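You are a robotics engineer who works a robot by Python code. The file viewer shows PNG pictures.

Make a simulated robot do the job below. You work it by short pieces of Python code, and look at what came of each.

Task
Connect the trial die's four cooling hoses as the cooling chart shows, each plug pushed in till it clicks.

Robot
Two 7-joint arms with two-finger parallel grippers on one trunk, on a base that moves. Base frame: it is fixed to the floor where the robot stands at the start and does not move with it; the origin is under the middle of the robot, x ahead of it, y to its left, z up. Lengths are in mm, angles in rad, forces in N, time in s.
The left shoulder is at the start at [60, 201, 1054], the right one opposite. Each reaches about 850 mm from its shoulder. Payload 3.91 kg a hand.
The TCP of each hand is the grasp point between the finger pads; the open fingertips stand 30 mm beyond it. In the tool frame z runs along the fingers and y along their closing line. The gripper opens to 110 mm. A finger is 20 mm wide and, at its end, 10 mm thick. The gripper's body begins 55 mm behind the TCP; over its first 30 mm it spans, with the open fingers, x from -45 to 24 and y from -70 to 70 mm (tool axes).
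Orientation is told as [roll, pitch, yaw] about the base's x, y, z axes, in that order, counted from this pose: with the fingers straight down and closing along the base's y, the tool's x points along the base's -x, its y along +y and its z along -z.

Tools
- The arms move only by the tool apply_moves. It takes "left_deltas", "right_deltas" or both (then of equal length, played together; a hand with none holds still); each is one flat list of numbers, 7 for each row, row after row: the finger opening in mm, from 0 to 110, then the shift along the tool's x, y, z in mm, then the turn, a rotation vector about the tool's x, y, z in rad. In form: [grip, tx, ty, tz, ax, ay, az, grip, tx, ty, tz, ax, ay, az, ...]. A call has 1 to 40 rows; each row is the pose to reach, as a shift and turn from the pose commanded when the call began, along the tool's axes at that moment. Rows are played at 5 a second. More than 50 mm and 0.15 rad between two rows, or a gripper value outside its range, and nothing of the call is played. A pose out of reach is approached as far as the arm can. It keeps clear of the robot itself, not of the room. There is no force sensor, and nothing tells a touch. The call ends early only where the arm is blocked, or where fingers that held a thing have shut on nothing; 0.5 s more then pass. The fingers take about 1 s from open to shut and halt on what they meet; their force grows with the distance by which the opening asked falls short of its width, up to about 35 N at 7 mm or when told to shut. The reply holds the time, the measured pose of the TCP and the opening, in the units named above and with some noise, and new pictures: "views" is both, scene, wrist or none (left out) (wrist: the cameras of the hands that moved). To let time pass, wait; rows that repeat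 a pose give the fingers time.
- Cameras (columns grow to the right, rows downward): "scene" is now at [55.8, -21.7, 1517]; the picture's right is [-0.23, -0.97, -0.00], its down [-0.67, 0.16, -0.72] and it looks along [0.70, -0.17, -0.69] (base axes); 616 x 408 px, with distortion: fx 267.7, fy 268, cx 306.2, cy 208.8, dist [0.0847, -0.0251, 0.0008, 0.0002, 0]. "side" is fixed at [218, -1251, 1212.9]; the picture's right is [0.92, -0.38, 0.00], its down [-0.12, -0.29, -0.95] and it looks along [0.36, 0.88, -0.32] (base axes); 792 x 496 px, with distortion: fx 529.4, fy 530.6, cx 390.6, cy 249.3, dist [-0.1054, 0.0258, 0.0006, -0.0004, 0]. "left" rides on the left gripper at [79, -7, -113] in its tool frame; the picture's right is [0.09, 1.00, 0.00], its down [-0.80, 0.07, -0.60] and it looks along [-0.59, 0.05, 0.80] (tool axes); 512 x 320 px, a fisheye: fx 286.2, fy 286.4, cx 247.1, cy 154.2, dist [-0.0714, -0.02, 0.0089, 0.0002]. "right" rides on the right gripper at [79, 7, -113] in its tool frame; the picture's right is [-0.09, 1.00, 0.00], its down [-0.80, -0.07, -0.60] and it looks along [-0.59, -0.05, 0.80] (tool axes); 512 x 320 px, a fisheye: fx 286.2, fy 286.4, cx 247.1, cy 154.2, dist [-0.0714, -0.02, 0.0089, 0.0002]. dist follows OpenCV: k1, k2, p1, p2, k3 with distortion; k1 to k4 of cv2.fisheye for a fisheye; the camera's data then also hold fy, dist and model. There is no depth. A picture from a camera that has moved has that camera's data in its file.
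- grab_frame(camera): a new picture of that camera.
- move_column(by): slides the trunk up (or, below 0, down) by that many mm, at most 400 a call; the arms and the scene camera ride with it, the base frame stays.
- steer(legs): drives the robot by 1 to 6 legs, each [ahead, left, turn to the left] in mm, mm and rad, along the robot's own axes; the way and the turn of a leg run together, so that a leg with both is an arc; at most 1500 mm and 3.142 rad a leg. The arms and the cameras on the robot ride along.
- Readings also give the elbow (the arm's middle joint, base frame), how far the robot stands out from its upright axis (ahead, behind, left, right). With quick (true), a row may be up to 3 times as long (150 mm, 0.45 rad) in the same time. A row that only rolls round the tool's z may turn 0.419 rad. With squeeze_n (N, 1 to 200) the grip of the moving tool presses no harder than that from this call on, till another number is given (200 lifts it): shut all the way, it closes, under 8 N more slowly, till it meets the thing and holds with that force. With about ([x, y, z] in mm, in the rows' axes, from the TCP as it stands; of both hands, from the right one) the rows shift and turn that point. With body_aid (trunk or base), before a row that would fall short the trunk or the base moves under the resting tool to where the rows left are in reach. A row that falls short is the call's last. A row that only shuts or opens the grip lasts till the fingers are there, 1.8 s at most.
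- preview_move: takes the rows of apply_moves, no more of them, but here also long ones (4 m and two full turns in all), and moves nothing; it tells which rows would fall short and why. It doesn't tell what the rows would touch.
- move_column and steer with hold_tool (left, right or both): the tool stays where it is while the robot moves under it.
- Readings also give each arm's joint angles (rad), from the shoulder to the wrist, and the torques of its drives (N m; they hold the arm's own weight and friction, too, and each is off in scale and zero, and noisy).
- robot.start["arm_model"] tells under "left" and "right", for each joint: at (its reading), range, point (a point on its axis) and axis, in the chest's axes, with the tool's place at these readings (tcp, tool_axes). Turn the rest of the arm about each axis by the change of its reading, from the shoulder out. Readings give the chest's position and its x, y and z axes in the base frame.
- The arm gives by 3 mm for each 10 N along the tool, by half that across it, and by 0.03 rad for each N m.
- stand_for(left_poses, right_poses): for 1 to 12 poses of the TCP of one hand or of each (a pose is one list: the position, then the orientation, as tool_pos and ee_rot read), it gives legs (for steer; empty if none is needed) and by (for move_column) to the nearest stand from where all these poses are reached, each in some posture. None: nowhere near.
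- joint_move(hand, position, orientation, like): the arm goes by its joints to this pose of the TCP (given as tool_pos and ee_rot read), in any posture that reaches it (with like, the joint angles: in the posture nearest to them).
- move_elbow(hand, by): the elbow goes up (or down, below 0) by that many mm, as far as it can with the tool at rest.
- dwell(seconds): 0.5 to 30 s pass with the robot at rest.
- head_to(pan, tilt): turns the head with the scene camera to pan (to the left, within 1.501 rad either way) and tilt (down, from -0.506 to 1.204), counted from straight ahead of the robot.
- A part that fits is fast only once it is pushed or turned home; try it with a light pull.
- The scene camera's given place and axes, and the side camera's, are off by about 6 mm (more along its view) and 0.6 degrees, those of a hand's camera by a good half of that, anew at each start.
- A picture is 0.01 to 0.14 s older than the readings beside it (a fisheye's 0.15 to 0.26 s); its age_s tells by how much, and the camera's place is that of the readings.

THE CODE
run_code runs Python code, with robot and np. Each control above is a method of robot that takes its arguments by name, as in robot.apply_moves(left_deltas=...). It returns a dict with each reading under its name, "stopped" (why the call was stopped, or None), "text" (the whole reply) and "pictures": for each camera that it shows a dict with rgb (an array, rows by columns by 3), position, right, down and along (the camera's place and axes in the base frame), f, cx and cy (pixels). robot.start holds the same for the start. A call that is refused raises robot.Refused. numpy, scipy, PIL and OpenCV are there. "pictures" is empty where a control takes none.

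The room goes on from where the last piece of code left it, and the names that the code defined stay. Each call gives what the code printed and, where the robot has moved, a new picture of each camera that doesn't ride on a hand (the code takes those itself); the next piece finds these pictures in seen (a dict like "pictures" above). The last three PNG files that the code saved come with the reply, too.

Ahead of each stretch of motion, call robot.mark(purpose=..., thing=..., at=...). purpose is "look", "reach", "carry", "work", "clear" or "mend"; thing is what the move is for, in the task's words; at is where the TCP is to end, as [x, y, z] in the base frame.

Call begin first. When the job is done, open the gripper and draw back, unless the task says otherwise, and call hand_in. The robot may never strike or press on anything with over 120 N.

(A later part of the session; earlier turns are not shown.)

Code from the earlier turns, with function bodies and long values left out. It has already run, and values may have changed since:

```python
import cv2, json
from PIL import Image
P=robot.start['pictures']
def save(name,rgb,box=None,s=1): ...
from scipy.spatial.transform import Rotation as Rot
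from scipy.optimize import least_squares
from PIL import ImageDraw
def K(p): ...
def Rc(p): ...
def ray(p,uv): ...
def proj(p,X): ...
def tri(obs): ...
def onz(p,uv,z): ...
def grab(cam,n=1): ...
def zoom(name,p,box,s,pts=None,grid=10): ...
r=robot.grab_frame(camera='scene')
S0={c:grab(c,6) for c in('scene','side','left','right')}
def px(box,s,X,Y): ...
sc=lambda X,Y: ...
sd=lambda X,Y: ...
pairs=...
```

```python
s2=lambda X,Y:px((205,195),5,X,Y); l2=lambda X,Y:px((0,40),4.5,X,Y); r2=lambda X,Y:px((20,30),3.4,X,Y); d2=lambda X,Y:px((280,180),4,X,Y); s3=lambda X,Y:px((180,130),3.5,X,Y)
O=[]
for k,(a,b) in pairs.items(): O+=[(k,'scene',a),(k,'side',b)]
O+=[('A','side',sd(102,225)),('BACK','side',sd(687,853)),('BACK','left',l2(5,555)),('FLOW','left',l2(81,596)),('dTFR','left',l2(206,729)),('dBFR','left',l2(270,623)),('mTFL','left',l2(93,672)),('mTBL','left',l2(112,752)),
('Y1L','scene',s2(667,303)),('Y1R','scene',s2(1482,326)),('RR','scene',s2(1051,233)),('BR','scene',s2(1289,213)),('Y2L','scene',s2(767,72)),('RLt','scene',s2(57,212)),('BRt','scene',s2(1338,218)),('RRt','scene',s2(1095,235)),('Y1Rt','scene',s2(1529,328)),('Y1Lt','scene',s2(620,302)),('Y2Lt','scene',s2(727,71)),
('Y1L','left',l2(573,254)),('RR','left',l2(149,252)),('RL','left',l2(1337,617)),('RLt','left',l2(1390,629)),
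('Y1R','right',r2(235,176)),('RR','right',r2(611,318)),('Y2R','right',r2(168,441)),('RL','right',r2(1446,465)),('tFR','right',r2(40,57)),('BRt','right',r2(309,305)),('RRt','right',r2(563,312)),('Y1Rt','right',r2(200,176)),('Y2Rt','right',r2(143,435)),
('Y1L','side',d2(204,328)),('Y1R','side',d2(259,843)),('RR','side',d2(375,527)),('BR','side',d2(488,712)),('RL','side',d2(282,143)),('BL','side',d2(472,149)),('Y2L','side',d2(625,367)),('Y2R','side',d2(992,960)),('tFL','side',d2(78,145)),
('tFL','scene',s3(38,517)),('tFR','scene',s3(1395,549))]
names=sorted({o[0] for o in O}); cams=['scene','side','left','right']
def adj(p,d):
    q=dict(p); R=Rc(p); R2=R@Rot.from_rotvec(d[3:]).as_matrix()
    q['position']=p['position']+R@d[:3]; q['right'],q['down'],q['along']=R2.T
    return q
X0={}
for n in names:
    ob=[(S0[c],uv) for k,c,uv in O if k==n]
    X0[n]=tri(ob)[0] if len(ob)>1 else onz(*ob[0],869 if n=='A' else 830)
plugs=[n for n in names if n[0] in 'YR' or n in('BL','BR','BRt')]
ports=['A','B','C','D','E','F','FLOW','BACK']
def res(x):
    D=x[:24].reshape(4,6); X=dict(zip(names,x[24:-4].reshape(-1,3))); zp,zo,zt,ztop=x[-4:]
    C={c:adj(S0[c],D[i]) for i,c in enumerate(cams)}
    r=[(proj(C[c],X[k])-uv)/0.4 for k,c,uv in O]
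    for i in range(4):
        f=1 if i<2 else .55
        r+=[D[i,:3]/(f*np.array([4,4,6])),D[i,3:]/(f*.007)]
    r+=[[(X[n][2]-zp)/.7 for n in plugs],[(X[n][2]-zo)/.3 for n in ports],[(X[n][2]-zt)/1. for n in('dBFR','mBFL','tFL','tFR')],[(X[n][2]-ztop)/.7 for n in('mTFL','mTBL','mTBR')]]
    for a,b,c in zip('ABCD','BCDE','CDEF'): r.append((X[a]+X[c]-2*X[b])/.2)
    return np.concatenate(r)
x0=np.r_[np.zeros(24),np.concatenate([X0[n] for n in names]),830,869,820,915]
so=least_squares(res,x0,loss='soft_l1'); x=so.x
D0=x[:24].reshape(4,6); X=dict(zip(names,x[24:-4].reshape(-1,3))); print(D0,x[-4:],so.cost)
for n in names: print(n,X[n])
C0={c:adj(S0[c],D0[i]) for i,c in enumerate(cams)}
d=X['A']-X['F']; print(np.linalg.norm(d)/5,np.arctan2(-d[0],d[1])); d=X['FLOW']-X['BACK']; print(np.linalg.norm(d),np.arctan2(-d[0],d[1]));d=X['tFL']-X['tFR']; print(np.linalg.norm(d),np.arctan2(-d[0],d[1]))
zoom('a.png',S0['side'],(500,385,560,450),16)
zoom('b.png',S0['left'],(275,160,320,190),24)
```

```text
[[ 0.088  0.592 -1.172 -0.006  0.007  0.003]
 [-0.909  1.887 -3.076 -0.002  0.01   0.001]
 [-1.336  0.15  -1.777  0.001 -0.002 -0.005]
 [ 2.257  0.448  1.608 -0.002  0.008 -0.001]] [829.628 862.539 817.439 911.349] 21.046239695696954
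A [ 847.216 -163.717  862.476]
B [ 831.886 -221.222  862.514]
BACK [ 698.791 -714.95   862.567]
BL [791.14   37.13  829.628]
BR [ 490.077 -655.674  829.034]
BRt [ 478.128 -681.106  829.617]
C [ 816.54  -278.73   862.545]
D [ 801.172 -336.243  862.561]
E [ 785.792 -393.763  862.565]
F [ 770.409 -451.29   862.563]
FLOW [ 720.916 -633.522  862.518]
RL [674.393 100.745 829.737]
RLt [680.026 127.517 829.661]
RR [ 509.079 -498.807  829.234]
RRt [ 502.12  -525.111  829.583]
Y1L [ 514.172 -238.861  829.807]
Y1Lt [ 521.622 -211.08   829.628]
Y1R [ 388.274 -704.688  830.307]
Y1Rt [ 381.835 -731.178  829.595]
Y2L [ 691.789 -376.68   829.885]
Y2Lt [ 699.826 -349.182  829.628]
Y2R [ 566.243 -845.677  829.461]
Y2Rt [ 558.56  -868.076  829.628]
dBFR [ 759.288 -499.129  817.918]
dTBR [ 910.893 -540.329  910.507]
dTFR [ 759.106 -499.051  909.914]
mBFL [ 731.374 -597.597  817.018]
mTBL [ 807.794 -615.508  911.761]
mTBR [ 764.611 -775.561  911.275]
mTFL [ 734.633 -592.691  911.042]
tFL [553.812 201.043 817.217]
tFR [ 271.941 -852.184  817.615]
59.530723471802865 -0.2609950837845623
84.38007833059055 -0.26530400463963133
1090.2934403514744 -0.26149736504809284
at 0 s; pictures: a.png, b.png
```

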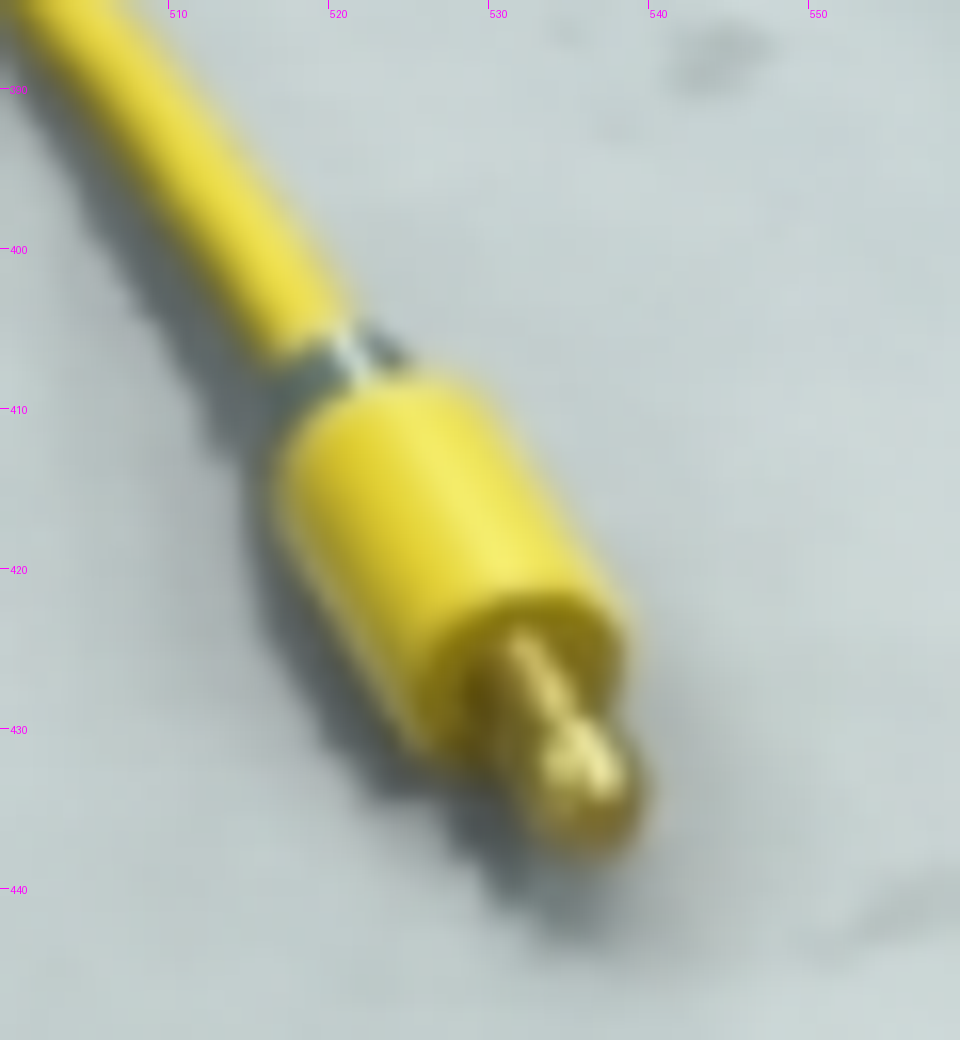

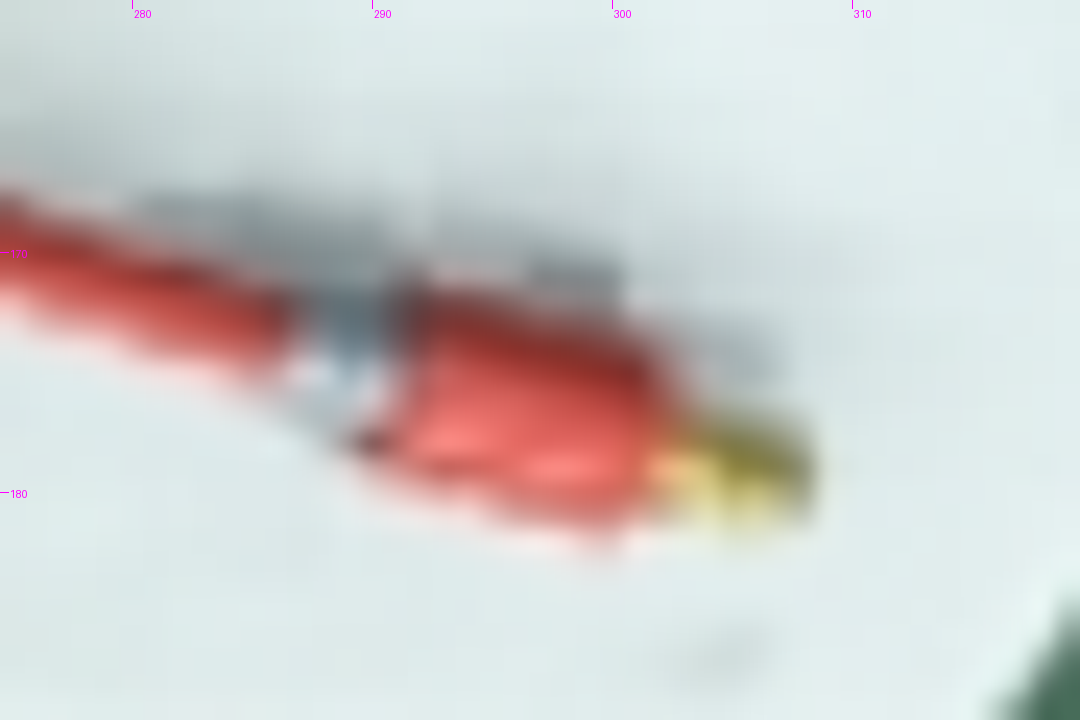

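```python
YAW=-0.2612
nU=np.array([np.cos(YAW),np.sin(YAW),0]); nV=np.array([-np.sin(YAW),np.cos(YAW),0]); nZ=np.array([0,0,1.])
T=np.array([nU,nV,nZ])
uvz=lambda p:np.array(p)@T.T
W=lambda u,v,z:u*nU+v*nV+z*nZ
for n in names: print(n,uvz(X[n]))
R0=np.diag([-1.,1,-1])
def Rrpy(r): return Rot.from_euler('xyz',r).as_matrix()@R0
def rpy(R): return Rot.from_matrix(R@R0).as_euler('xyz')
TILT=np.radians(10)
def Rhand(yaw,tilt=TILT): return Rrpy([0,-tilt,yaw])
print(Rhand(0))
AM=robot.start['arm_model']
def fk(h,q):
    m=AM[h]; R=np.eye(3); t=np.zeros(3); pts=[]
    for i in range(7):
        a=np.array(m['axis'][i]);a/=np.linalg.norm(a);p=np.array(m['point'][i]); pts.append(R@p+t)
        Ri=Rot.from_rotvec(a*(q[i]-m['at'][i])).as_matrix()
        t=R@(p-Ri@p)+t; R=R@Ri
    return R@np.array(m['tcp'])+t,R@np.array(m['tool_axes']).T,np.array(pts)
def ik(h,p,R,q0):
    rg=np.array(AM[h]['range'])
    def f(q):
        a,b,_=fk(h,q); return np.r_[a-p,300*Rot.from_matrix(b@R.T).as_rotvec(),1.0*(q-q0)]
    s=least_squares(f,np.clip(q0,rg[:,0]+.01,rg[:,1]-.01),bounds=(rg[:,0],rg[:,1])); return s.x,np.linalg.norm(s.fun[:6])
def tcp_for(c,yaw,tilt=TILT):
    R=Rhand(yaw,tilt); return np.array(c)-R@np.array([-2,0,23.]),R
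jobs={'left':[('Y2L','C'),('BL','B'),('RL','F'),('Y1L','A')],'right':[('Y2R','E'),('BR','FLOW'),('RR','BACK'),('Y1R','D')]}
bu,bv=255,-200
LP={'left':[],'right':[]}
for h in jobs:
    q=np.array(AM[h]['at'])
    for a,b in jobs[h]:
        for n,c,y in((a,X[a],YAW+(1 if h=='left' else -1)*np.pi/2),(b,X[b]-12*nU,YAW)):
            p,R=tcp_for(c,y); LP[h].append([*map(float,p),*map(float,rpy(R))])
            q,e=ik(h,T@p-np.array([bu,bv,1054]),T@R,q); print(h,n,q,round(e,2),fk(h,q)[2][3]+[bu,bv,1054])
print(robot.stand_for(left_poses=LP['left'],right_poses=LP['right'])['text'])
for uv,z in(((160,230),900),((160,275),830),((140,297),830),((205,415),300),((218,490),300)): print(uv,onz(C0['side'],uv,z))
```

```text
A [860.758  60.621 862.476]
B [860.797   1.108 862.514]
BACK [ 859.718 -510.244  862.567]
BL [754.716 240.175 829.628]
BR [ 642.776 -506.877  829.034]
BRt [ 637.799 -534.531  829.617]
C [860.823 -58.412 862.545]
D [ 860.828 -117.943  862.561]
E [ 860.824 -177.484  862.565]
F [ 860.819 -237.032  862.563]
FLOW [ 860.064 -425.864  862.518]
RL [625.502 271.483 829.737]
RLt [624.03  298.801 829.661]
RR [ 620.623 -350.424  829.234]
RRt [ 620.693 -377.632  829.583]
Y1L [558.415 -97.979 829.807]
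Y1Lt [558.438 -69.217 829.628]
Y1R [ 557.082 -580.518  830.307]
Y1Rt [ 557.702 -607.772  829.595]
Y2L [ 765.598 -185.255  829.885]
Y2Lt [ 766.261 -156.615  829.628]
Y2R [ 765.424 -670.765  829.461]
Y2Rt [ 763.786 -694.389  829.628]
dBFR [ 862.429 -286.121  817.918]
dTBR [1019.531 -286.773  910.507]
dTFR [ 862.232 -286.092  909.914]
mBFL [ 860.89  -388.457  817.018]
mTBL [ 939.343 -386.025  911.761]
mTBR [ 938.957 -551.801  911.275]
mTFL [ 862.772 -382.876  911.042]
tFL [483.109 337.241 817.217]
tFR [ 482.785 -753.053  817.615]
[[-0.985  0.     0.174]
 [ 0.     1.     0.   ]
 [-0.174  0.    -0.985]]
left Y2L [-0.755  1.159 -0.527  1.355  0.017  0.94   2.023] 0.01 [ 539.061 -150.531 1254.489]
left C [-0.219  0.892 -0.132  1.396 -0.387  0.766  0.38 ] 0.01 [ 570.374   21.661 1273.282]
left BL [ 0.018  0.818 -0.605  1.469 -0.076  0.73   1.211] 0.0 [ 560.035   86.004 1269.989]
left B [-0.117  0.843 -0.148  1.414 -0.357  0.75   0.242] 0.01 [ 564.222   52.007 1275.604]
left RL [ 0.026  0.61  -0.762  1.872 -0.031  0.478  0.973] 0.01 [ 506.987  102.383 1312.771]
left F [-0.594  1.147 -0.29   1.128 -0.163  0.889  0.544] 0.01 [ 568.927 -111.678 1244.285]
left Y1L [-1.225  0.967 -0.862  2.245  0.488  0.505  1.635] 0.01 [ 407.817 -177.422 1324.532]
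left A [-0.217  0.864 -0.505  1.398  0.073  0.732 -0.167] 0.01 [ 564.472   25.966 1279.599]
right Y2R [ 0.163  0.821 -0.474  1.357 -0.178  0.787  1.224] 0.01 [ 557.577 -517.067 1257.491]
right E [-0.461  1.101 -0.077  1.168 -0.413  0.899  0.659] 0.0 [ 583.443 -326.964 1244.542]
right BR [-0.458  0.716 -0.817  2.06  -0.034  0.437  1.41 ] 0.01 [ 512.441 -395.359 1327.892]
right FLOW [-0.136  0.836 -0.262  1.414 -0.22   0.731  0.097] 0.01 [ 561.941 -446.028 1279.39 ]
right RR [-0.993  0.957 -0.907  2.114  0.408  0.527  1.49 ] 0.01 [ 464.341 -249.619 1316.837]
right BACK [-0.102  0.841 -0.484  1.361  0.076  0.753 -0.27 ] 0.01 [ 564.161 -453.336 1275.294]
right Y1R [-0.446  0.697 -1.168  2.254  0.603  0.327  0.498] 0.01 [ 509.257 -401.058 1330.224]
right D [-0.84   1.336 -0.769  1.006  0.433  0.989  0.309] 0.01 [ 532.879 -197.2   1212.361]
legs: [[225.0, -225.0, 0.0], [0.0, 0.0, -0.262]]
by: -100.0
(160, 230) [183.521 -99.992 900.   ]
(160, 275) [ 173.957 -182.579  830.   ]
(140, 297) [ 138.322 -285.708  830.   ]
(205, 415) [223.26   88.857 300.   ]
(218, 490) [ 224.036 -221.597  300.   ]
at 0 s; pictures: scene, side
```

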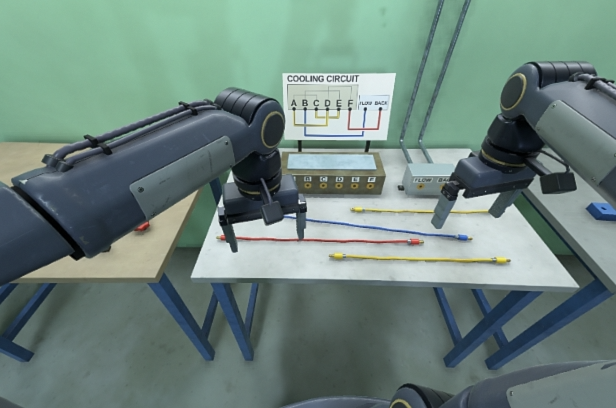

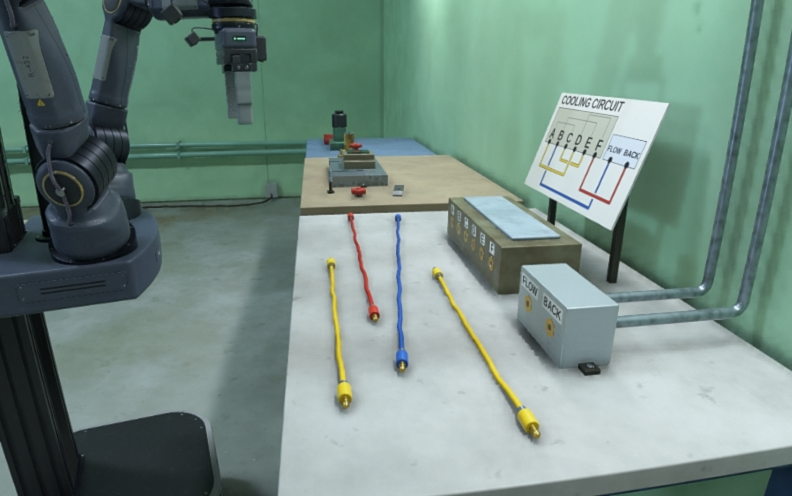

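```python
bu,bv=252,-185
tg=W(bu,bv,0)[:2]-np.array([-0.1,-0.4]); th=YAW-0.001
V=np.array([[np.sin(th)/th,-(1-np.cos(th))/th],[(1-np.cos(th))/th,np.sin(th)/th]])
al=np.linalg.solve(V,tg); print(al)
robot.mark(purpose='reach',thing='yellow cooling hose',at=[float(a) for a in W(bu+377,bv-29,1162)])
r=robot.steer(legs=[[float(al[0]),float(al[1]),float(th)]]); print(r['text']); last=r
S1={c:grab(c,4) for c in cams}
for c in cams: print(c,S1[c]['position'],S1[c]['along'])
save('a.png',np.vstack([S1['left']['rgb'],S1['right']['rgb']]),None,2)
```

```text
[ 226.565 -216.339]
t: 2.5
left_tool_pos: [547.4, -372.2, 1160.0]
left_ee_rot: [0.002, 0.003, -0.265]
left_finger_gap: 110.2
left_joint angles: [-0.82, 0.464, -0.038, 1.389, -0.227, 1.543, 0.82]
left_joint torques: [-3.2, -10.72, 1.1, -5.01, 0.04, 0.11, 0.04]
left_elbow: [399.3, -95.0, 1376.8]
right_tool_pos: [404.0, -718.0, 1173.9]
right_ee_rot: [0.0, 0.004, -0.265]
right_finger_gap: 110.1
right_joint angles: [0.335, -0.093, 0.063, 1.545, -0.33, 1.592, -0.295]
right_joint torques: [-1.56, -6.68, 2.4, -6.07, -0.03, 0.0, 0.01]
right_elbow: [139.5, -549.8, 1374.4]
trunk travel left (down, up): [-498.0, 92.0]
robot x, y, heading: [188.6, -246.6, -0.26]
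stands out: [431.0, 287.0, 298.0, 469.0]
chest position: [191.0, -248.3, 1053.9]
chest axes: [[0.9649, -0.2625, -0.0014], [0.2625, 0.9649, 0.0011], [0.0011, -0.0014, 1.0]]
head pan, tilt: [-0.237, 0.766]
scene [ 238.4 -282.4 1517. ] [ 0.631 -0.346 -0.694]
side [  218.  -1251.   1212.9] [ 0.365  0.875 -0.318]
left [ 470.2 -358.6 1275.1] [ 0.583 -0.102 -0.806]
right [ 331.  -692.7 1286. ] [ 0.556 -0.204 -0.806]
at 2 s; pictures: scene, side, a.png
```

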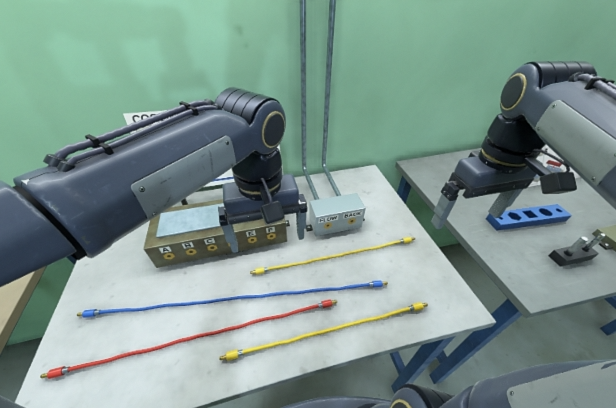

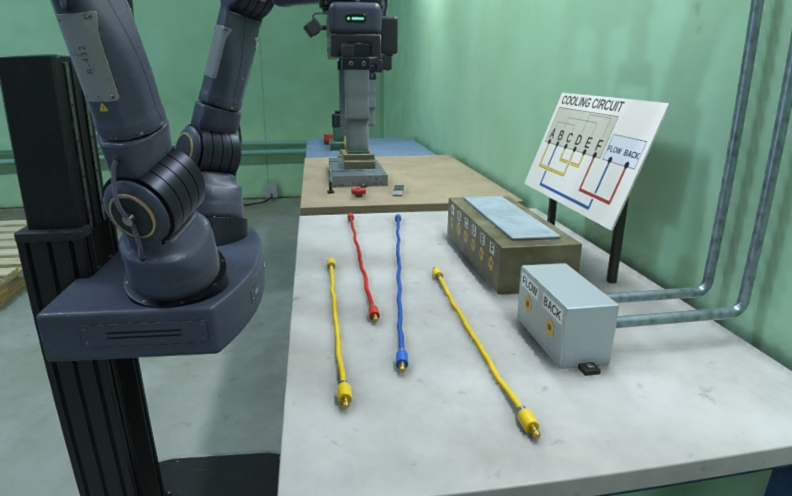

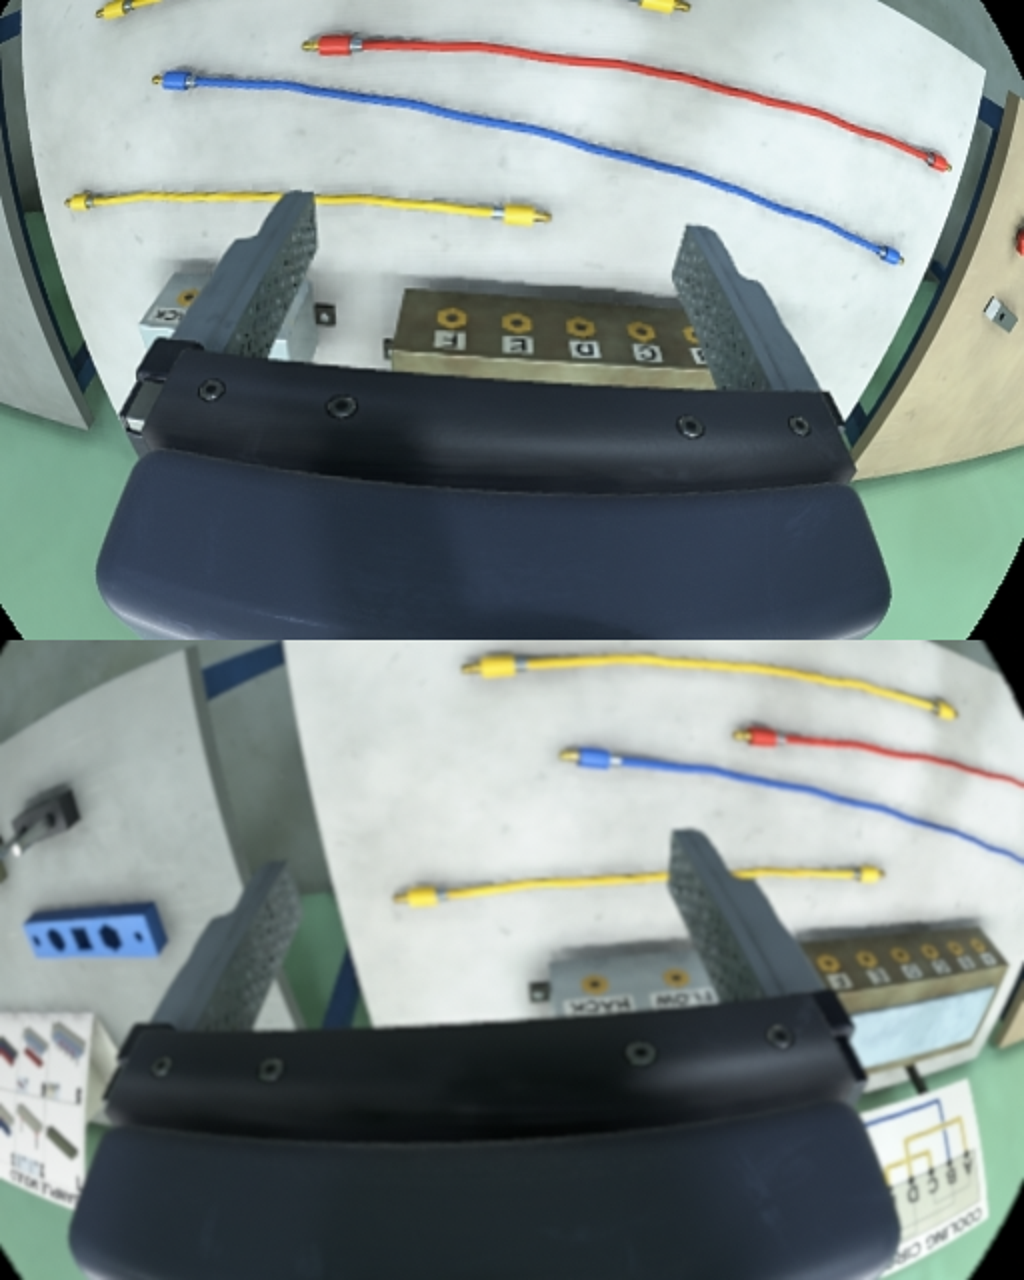

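```python
DC={c:D0[i] for i,c in enumerate(cams)}
def tiles(name,items,half=10,s=14,cols=5):
    ims=[]
    for lab,p,uv,extra in items:
        c=np.round(uv).astype(int); box=(c[0]-half,c[1]-half,c[0]+half+1,c[1]+half+1)
        im=zoom(None,p,box,s,pts=extra,grid=0); ImageDraw.Draw(im).text((3,3),f'{lab} {box[0]},{box[1]}',fill=(255,0,255)); ims.append(im)
    w=ims[0].width; rows=(len(ims)+cols-1)//cols
    out=Image.new('RGB',(w*cols,w*rows))
    for i,im in enumerate(ims): out.paste(im,(w*(i%cols),w*(i//cols)))
    out.save(name)
from scipy import ndimage as ndi
def samp(img,uv):
    uv=np.array(uv).reshape(-1,2)
    if img.ndim==2: return ndi.map_coordinates(img,[uv[:,1],uv[:,0]],order=1,mode='nearest')
    return np.stack([ndi.map_coordinates(img[...,k],[uv[:,1],uv[:,0]],order=1,mode='nearest') for k in range(3)],-1)
def rect(p,c,e1,e2,h1,h2,step=0.25):
    a=np.arange(-h1,h1+1e-6,step); b=np.arange(-h2,h2+1e-6,step); A,B=np.meshgrid(a,b)
    uv=proj(p,c+A.reshape(-1,1)*e1+B.reshape(-1,1)*e2).astype(np.float32)
    return cv2.remap(p['rgb'].astype(np.float32),uv[:,0].reshape(A.shape),uv[:,1].reshape(A.shape),cv2.INTER_CUBIC),A,B
def find_port(p,c,rng=7):
    im,A,B=rect(p,c,-nV,-nZ,24,24)
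    y=(im[...,0]-im[...,2]).astype(np.float32)+0.5*im[...,0]
    a=np.arange(-17,17.01,.25); r=np.hypot(*np.meshgrid(a,a))
    t=np.where(r<5,-2.,np.where(r<13,1.,np.where(r<17,-.6,0))).astype(np.float32); t[r<17]-=t[r<17].mean()
    m=cv2.matchTemplate(y.astype(np.float32),t,cv2.TM_CCORR); j,i=np.unravel_index(m.argmax(),m.shape)
    return proj(p,c-nV*(i*.25-7)-nZ*(j*.25-7))
V1={'scene':['A','B','C','E','F','FLOW','BACK'],'left':['C','D','E','F'],'right':['A','B','C','D','E','F','FLOW','BACK']}
it=[];O1=[]
for c in V1:
    p=adj(S1[c],DC[c])
    for n in V1[c]:
        uv=find_port(p,X[n]); it.append((c+n,p,uv,[uv])); O1.append((n,c,uv)); print(c,n,uv-proj(p,X[n]))
tiles('a.png',it)
it=[]
for c,ns in {'scene':['Y1L','Y1R','Y2L','Y2R','BL','BR','RL','RR'],'left':['Y2L','Y2R','BL','BR','RL','RR'],'right':['Y1L','Y1R','Y2L','Y2R','BR','RR']}.items():
    p=adj(S1[c],DC[c])
    for n in ns: uv=proj(p,X[n]); it.append((c+n,p,uv,[uv]))
tiles('b.png',it,half=15,s=10)
```

```text
scene A [0.468 0.079]
scene B [0.618 0.047]
scene C [0.602 0.103]
scene E [0.612 0.095]
scene F [0.657 0.084]
scene FLOW [0.137 0.075]
scene BACK [-0.141  0.026]
left C [-0.899  0.582]
left D [-1.07   0.502]
left E [-1.197  0.499]
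left F [-1.002  0.346]
right A [-0.274  1.351]
right B [-0.504  1.317]
right C [-0.728  1.337]
right D [-0.994  1.354]
right E [-1.303  1.367]
right F [-1.482  1.355]
right FLOW [-1.439  1.279]
right BACK [-1.023  1.173]
at 2 s; pictures: a.png, b.png
```

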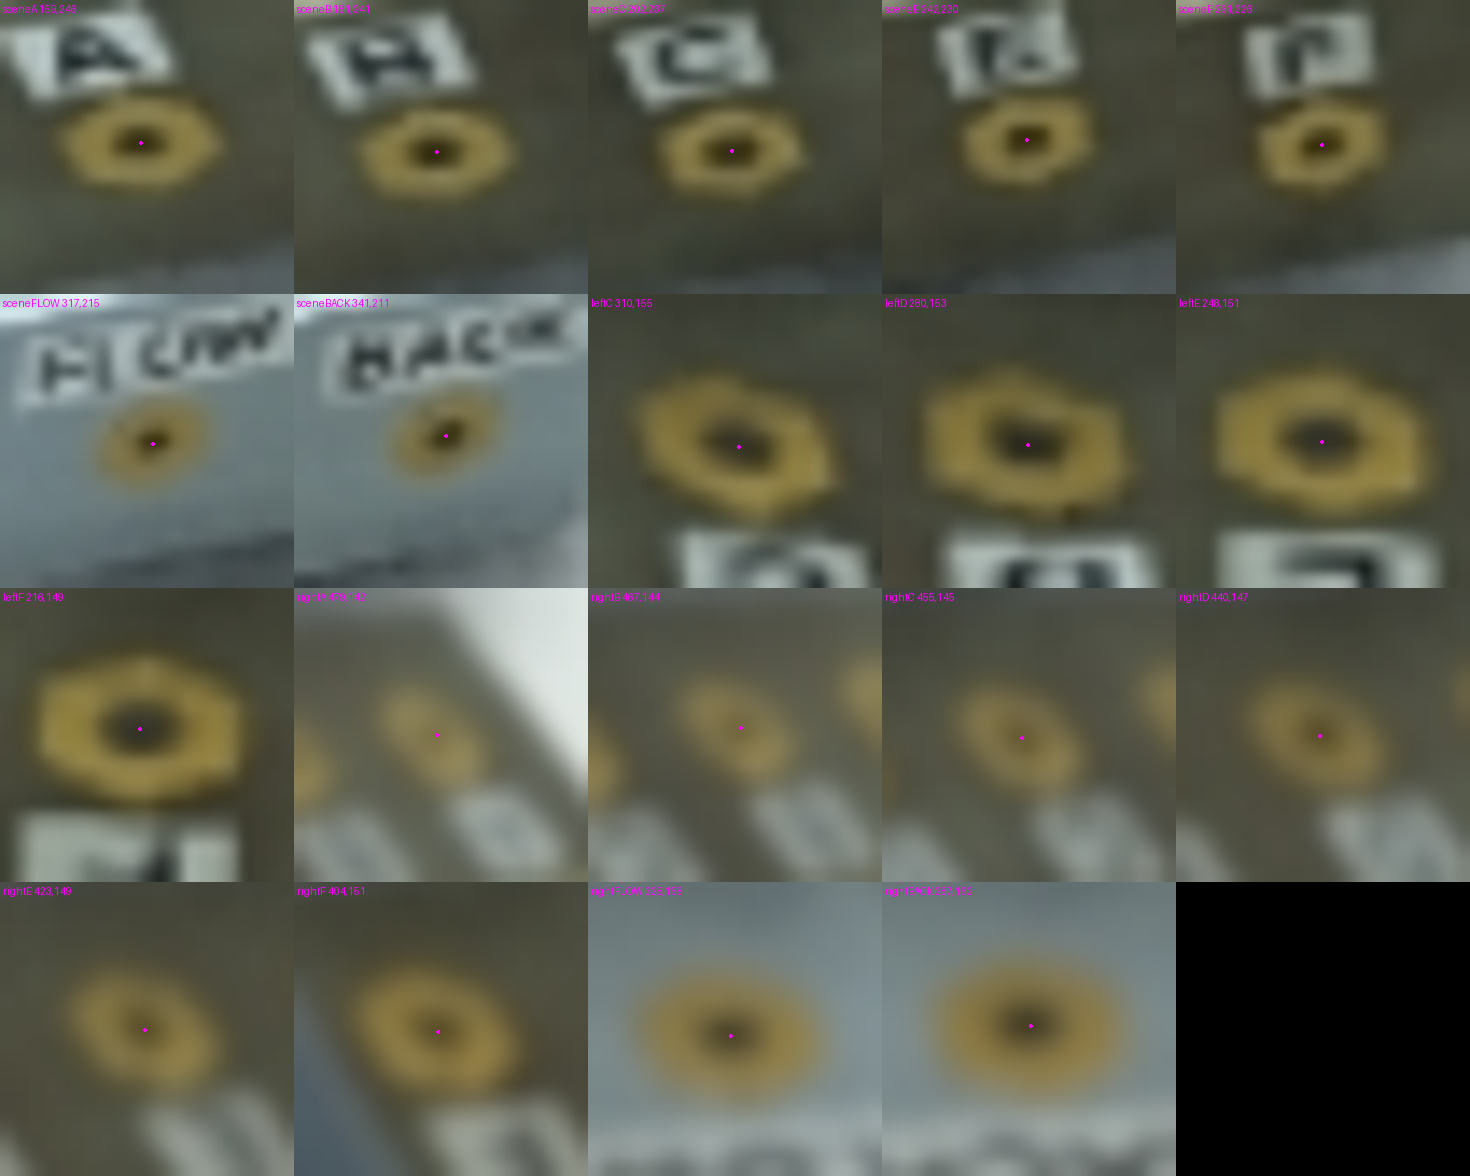

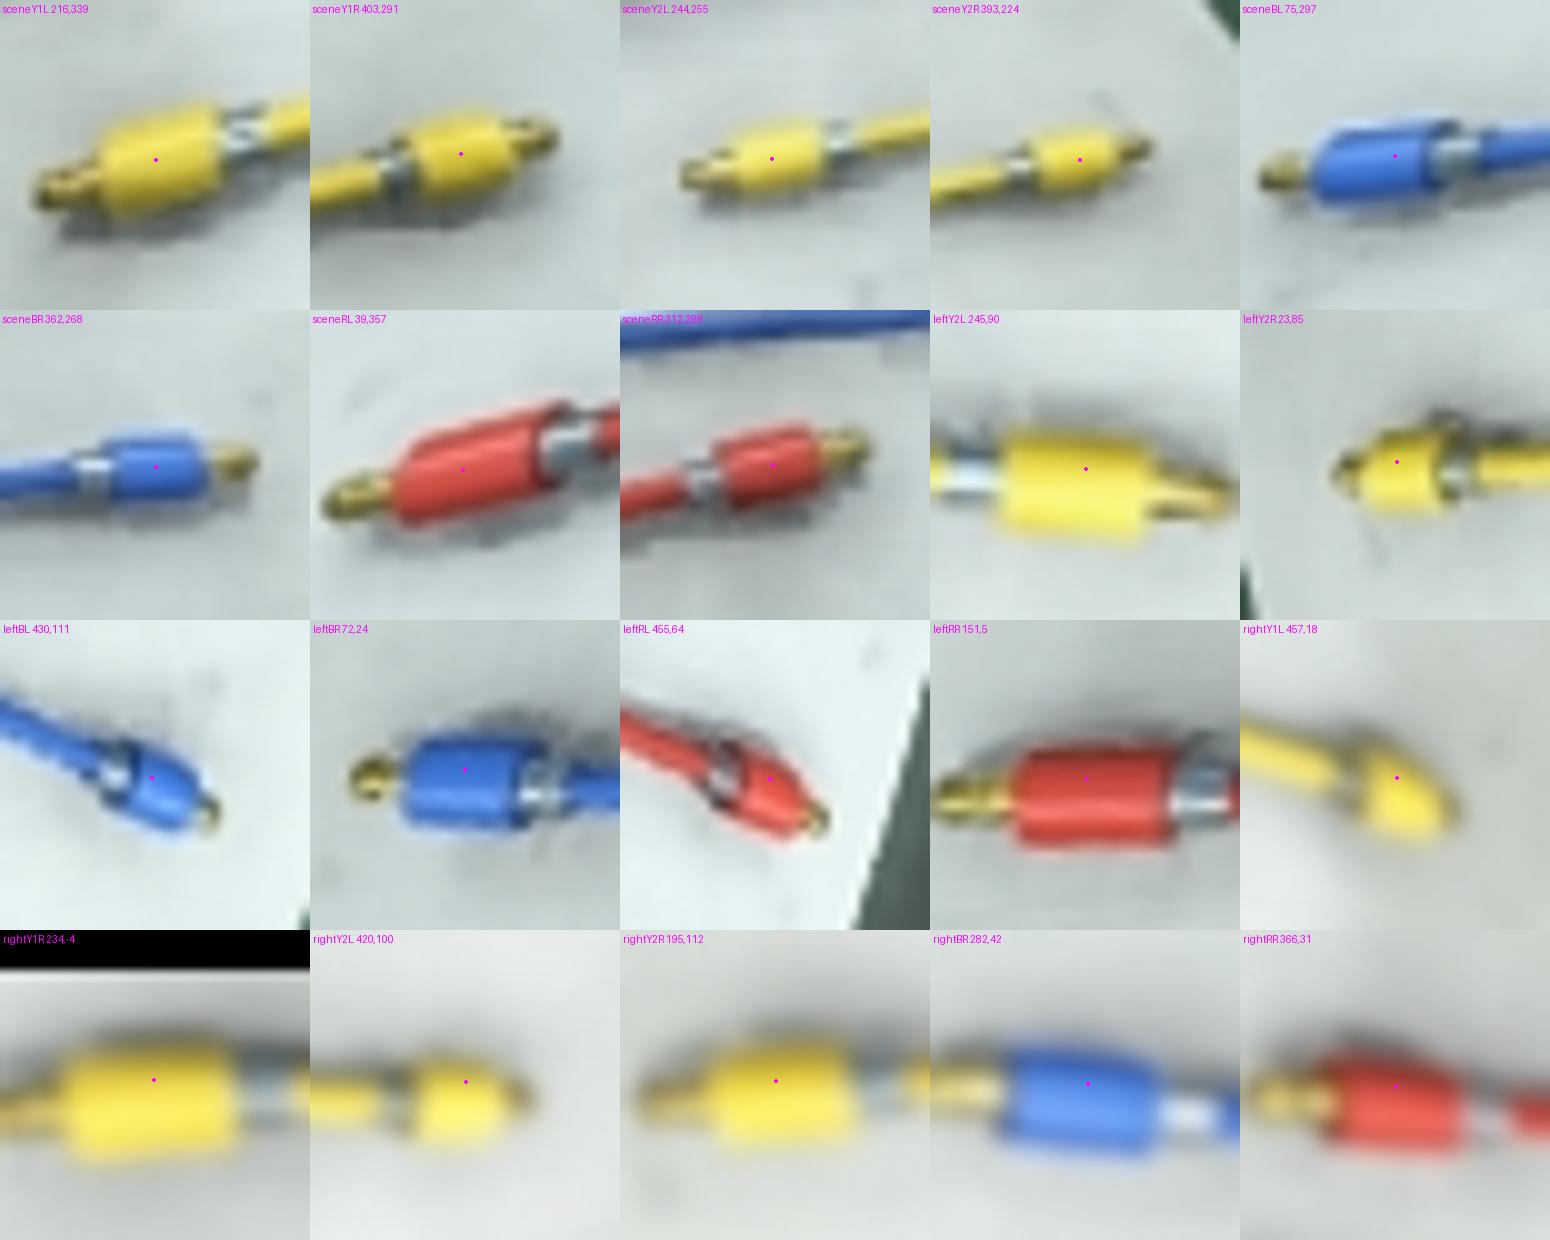

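```python
SL,SR=12.,9.
def cyl_pts(c,a,r,l0,l1,n=32):
    a=np.array(a,float);a/=np.linalg.norm(a); e1=np.cross(a,[0,0,1.]) if abs(a[2])<.9 else np.cross(a,[1.,0,0]);e1/=np.linalg.norm(e1);e2=np.cross(a,e1)
    t=np.linspace(0,2*np.pi,n,endpoint=False); ring=r*(np.outer(np.cos(t),e1)+np.outer(np.sin(t),e2))
    return np.vstack([c+a*l0+ring,c+a*l1+ring])
def colmap(rgb,col):
    R,G,B=[rgb[...,k].astype(np.float32) for k in range(3)]
    if col=='Y': m=((R+G)/2-B)/((R+G)/2+30)
    elif col=='R': m=(R-(G+B)/2)/(R+30)
    else: m=(B-R)/(B+30)
    return np.clip((m-.05)/.33,0,1)
def find_sleeve(p,c,a,col,rng=4):
    uv=proj(p,cyl_pts(c,a,SR,-SL,SL)); s=8; m=rng+3
    lo=np.floor(uv.min(0))-m; hi=np.ceil(uv.max(0))+m
    U,Vv=np.meshgrid(np.arange(lo[0],hi[0],1/s),np.arange(lo[1],hi[1],1/s))
    im=cv2.remap(colmap(p['rgb'],col),U.astype(np.float32),Vv.astype(np.float32),cv2.INTER_LINEAR)
    t=np.zeros(im.shape,np.float32); cv2.fillConvexPoly(t,cv2.convexHull(np.round((uv-lo)*s).astype(np.int32)),1)
    t=cv2.GaussianBlur(t,(0,0),s*.6)-.8*cv2.GaussianBlur(t,(0,0),s*1.6); k=rng*s
    mm=cv2.matchTemplate(im,t[k:-k,k:-k],cv2.TM_CCORR); j,i=np.unravel_index(mm.argmax(),mm.shape)
    return proj(p,c)+np.array([i-k,j-k])/s
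AX={n:(nV if n[-1]=='L' else -nV) for n in['Y1L','Y1R','Y2L','Y2R','RL','RR']}
d=X['BL']-X['BR'];d/=np.linalg.norm(d);AX['BL']=d;AX['BR']=-d
VW={}; OB=[]
for c in cams: VW[c+'0']=(c,S0[c])
for c in V1: VW[c+'1']=(c,S1[c])
def addobs(vid,ns,sig=.3,rng=4):
    c,p0=VW[vid]; p=adj(p0,DC[c]); it=[]
    global OB
    OB=[o for o in OB if not(o[1]==vid and o[0] in ns)]
    for n in ns:
        uv=find_port(p,X[n]) if n in ports else find_sleeve(p,X[n],AX[n],n[0],rng)
        OB.append((n,vid,uv,sig)); it.append((vid+n,p,uv,[uv]))
    return it
it=[]
it+=addobs('scene0',['Y1L','Y1R','RR','BR','Y2L']); addobs('scene0',['B','C','D','E','F','FLOW'])
it+=addobs('side0',list(AX),.8); it+=addobs('side0',ports,.5)
it+=addobs('left0',['Y1L','RR','RL','FLOW']); it+=addobs('right0',['Y1R','RR','Y2R'])
for c in V1: addobs(c+'1',V1[c])
it+=addobs('scene1',list(AX)); it+=addobs('left1',['Y2L','Y2R','BL','BR','RL','RR']); it+=addobs('right1',['Y1L','Y1R','Y2L','Y2R','BR','RR'])
tiles('a.png',it,half=12,s=7,cols=8)
for k,c,uv in O:
    if k in('tFL','tFR','dBFR','dTFR'): OB.append((k,c+'0',uv,.6))
TOOLOBS=[]
def BA(vs=(.5,.001),verbose=True):
    global DC,DV
    ns=sorted({o[0] for o in OB}); vids=[v for v in VW if VW[v][0]!='side' and any(o[1]==v for o in OB)]
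    byv={v:[o for o in OB if o[1]==v] for v in VW}; byv={v:o for v,o in byv.items() if o}
    nv=len(vids)
    def un(x): return dict(zip(cams,x[:24].reshape(4,6))),dict(zip(vids,x[24:24+6*nv].reshape(-1,6))),dict(zip(ns,x[24+6*nv:-3].reshape(-1,3))),x[-3:]
    def f(x):
        D,E,Y,(zp,zo,zt)=un(x); r=[]
        for v,ob in byv.items():
            c,p=VW[v]; q=adj(p,D[c]+E.get(v,0))
            r.append(((proj(q,[Y[o[0]] for o in ob])-np.array([o[2] for o in ob]))/np.array([[o[3]] for o in ob])).ravel())
        for i,c in enumerate(cams):
            k=1 if i<2 else .55; r+=[D[c][:3]/(k*np.array([4,4,6])),D[c][3:]/(k*.007)]
        for v in vids: r+=[E[v][:3]/vs[0],E[v][3:]/vs[1]]
        for fn in TOOLOBS: r.append(fn(D))
        r+=[[(Y[n][2]-zp)/.3 for n in ns if n in AX],[(Y[n][2]-zo)/.2 for n in ports],[(Y[n][2]-zt)/1. for n in('dBFR','tFL','tFR')]]
        for a,b,c in zip('ABCD','BCDE','CDEF'): r.append((Y[a]+Y[c]-2*Y[b])/.05)
        return np.concatenate(r)
    x0=np.r_[np.concatenate([DC[c] for c in cams]),np.zeros(6*nv),np.concatenate([X[n] for n in ns]),830,863,820]
    so=least_squares(f,x0,loss='soft_l1',x_scale='jac'); DC,DV,Y,zs=un(so.x); X.update(Y)
    sg=np.sqrt(np.diag(np.linalg.inv(so.jac.T@so.jac)))
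    if verbose:
        print('cost',so.cost,len(so.fun),'z',zs,sg[-3:])
        for c in cams: print(c,DC[c][:3],DC[c][3:]*1000)
        for v in vids[-10:]: print('  ',v,DV[v][:3],DV[v][3:]*1000)
        for n in ns: print(n,uvz(X[n]).round(1),end='; ')
        print()
BA()
```

```text
cost 28.35044356373112 257 z [825.767 859.641 815.737] [2.825 2.902 3.184]
scene [ 0.76  -2.789 -2.05 ] [-7.919  4.823  3.38 ]
side [ 5.194  3.655 -7.204] [-1.257  8.03   3.255]
left [-2.009  0.032 -2.802] [-0.817  1.57  -5.406]
right [ 1.468 -0.752  1.458] [-4.998  8.263 -4.118]
   scene0 [0.027 0.079 0.059] [-0.299  0.252  0.164]
   left0 [-0.026  0.018  0.184] [-0.067  0.238  0.014]
   right0 [0.131 0.098 0.234] [-0.303  0.755 -0.147]
   scene1 [-0.015 -0.117 -0.073] [ 0.182 -0.165 -0.1  ]
   left1 [-0.051 -0.017 -0.247] [ 0.012 -0.134 -0.231]
   right1 [-0.064 -0.138 -0.194] [ 0.085 -0.395 -0.044]
A [865.3  63.  859.7]; B [865.3   2.8 859.7]; BACK [ 865.  -511.9  859.6]; BL [758.1 247.4 825.7]; BR [ 646.5 -507.6  825.7]; C [865.4 -57.5 859.6]; D [ 865.4 -117.7  859.6]; E [ 865.4 -178.   859.6]; F [ 865.4 -238.2  859.6]; FLOW [ 865.2 -427.2  859.6]; RL [629.4 276.4 825.8]; RR [ 624.4 -350.9  825.8]; Y1L [561.4 -96.6 825.8]; Y1R [ 560.6 -584.   825.9]; Y2L [ 771.1 -185.   825.7]; Y2R [ 770.6 -672.6  825.8]; dBFR [ 866.9 -286.5  815.6]; dTFR [ 867.  -286.6  907.8]; tFL [485.3 340.2 815.8]; tFR [ 485.6 -755.1  815.8];
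at 2 s; pictures: a.png
```

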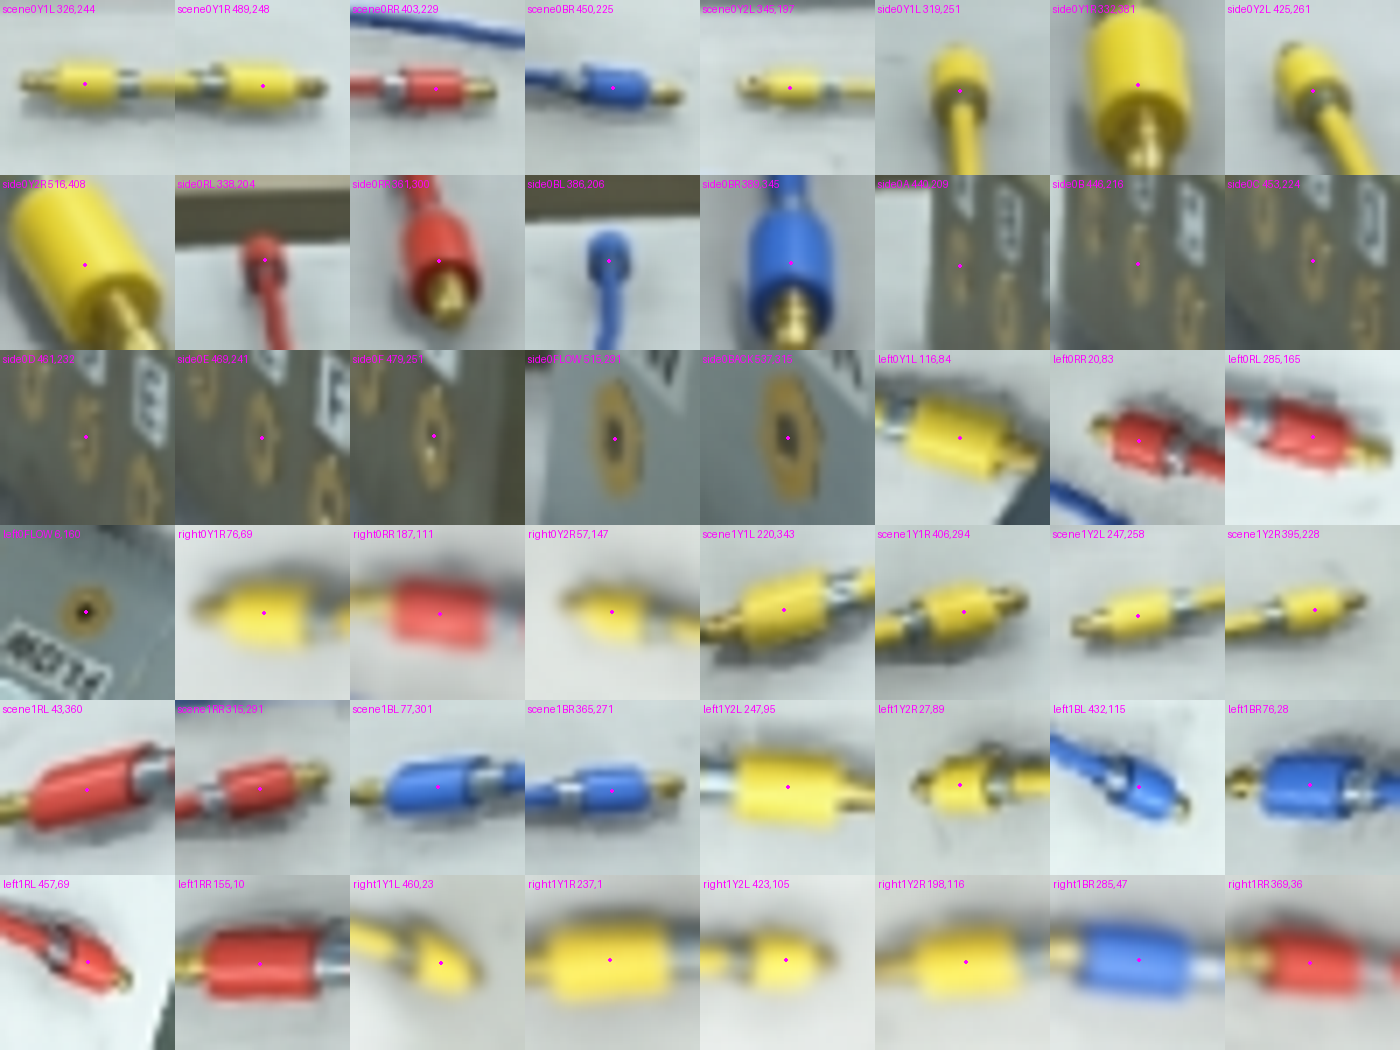

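```python
def tool(r,h): return np.array(r[h+'_tool_pos'],float),Rrpy(r[h+'_ee_rot'])
for h in('left','right'):
    for rr,S in((robot.start,S0),(last,S1)):
        p,R=tool(rr,h); print(h,R.T@(S[h]['position']-p),(R.T@Rc(S[h])).T.ravel())
def mount(h):
    s=-1 if h=='left' else 1
    pos=np.array([79.,7*s,-113]); az=np.radians(5)*s; el=np.arcsin(.595)
    al=np.array([-np.sin(el)*np.cos(az),-np.sin(el)*np.sin(az),np.cos(el)]); ri=np.array([-np.sin(az),np.cos(az),0]); dn=np.cross(al,ri)
    return pos,np.array([ri,dn,al]).T
MT={h:mount(h) for h in('left','right')}; print(MT['left'][1].T,MT['right'][1].T)
def intool(h,p,D=None):
    q=dict(p); q['position']=MT[h][0]; q['right'],q['down'],q['along']=MT[h][1].T
    return adj(q,DC[h] if D is None else D)
it=[]
for h in('left','right'):
    q=intool(h,S1[h]); q['rgb']=S0[h]['rgb']
    for sy in(-1,1):
        pts=[[x,55*sy,z] for x in(-10,10) for z in(30,20,10,0,-10,-20)]+[[10,65*sy,30]]
        it.append((h,q,proj(q,[0,58*sy,15]),proj(q,pts)))
tiles('a.png',it,half=40,s=9,cols=2)
```

```text
left [  78.019   -5.29  -112.139] [ 0.088  0.996 -0.001 -0.8    0.07  -0.596 -0.594  0.054  0.803]
left [  78.412   -6.864 -114.879] [ 0.089  0.996  0.    -0.801  0.071 -0.594 -0.592  0.053  0.804]
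right [  78.842    5.446 -112.153] [-0.087  0.996  0.001 -0.8   -0.07  -0.596 -0.594 -0.053  0.803]
right [  77.526    5.297 -111.791] [-0.089  0.996 -0.002 -0.8   -0.072 -0.595 -0.593 -0.051  0.803]
[[ 0.087  0.996  0.   ]
 [-0.801  0.07  -0.595]
 [-0.593  0.052  0.804]] [[-0.087  0.996  0.   ]
 [-0.801 -0.07  -0.595]
 [-0.593 -0.052  0.804]]
at 2 s; pictures: a.png
```

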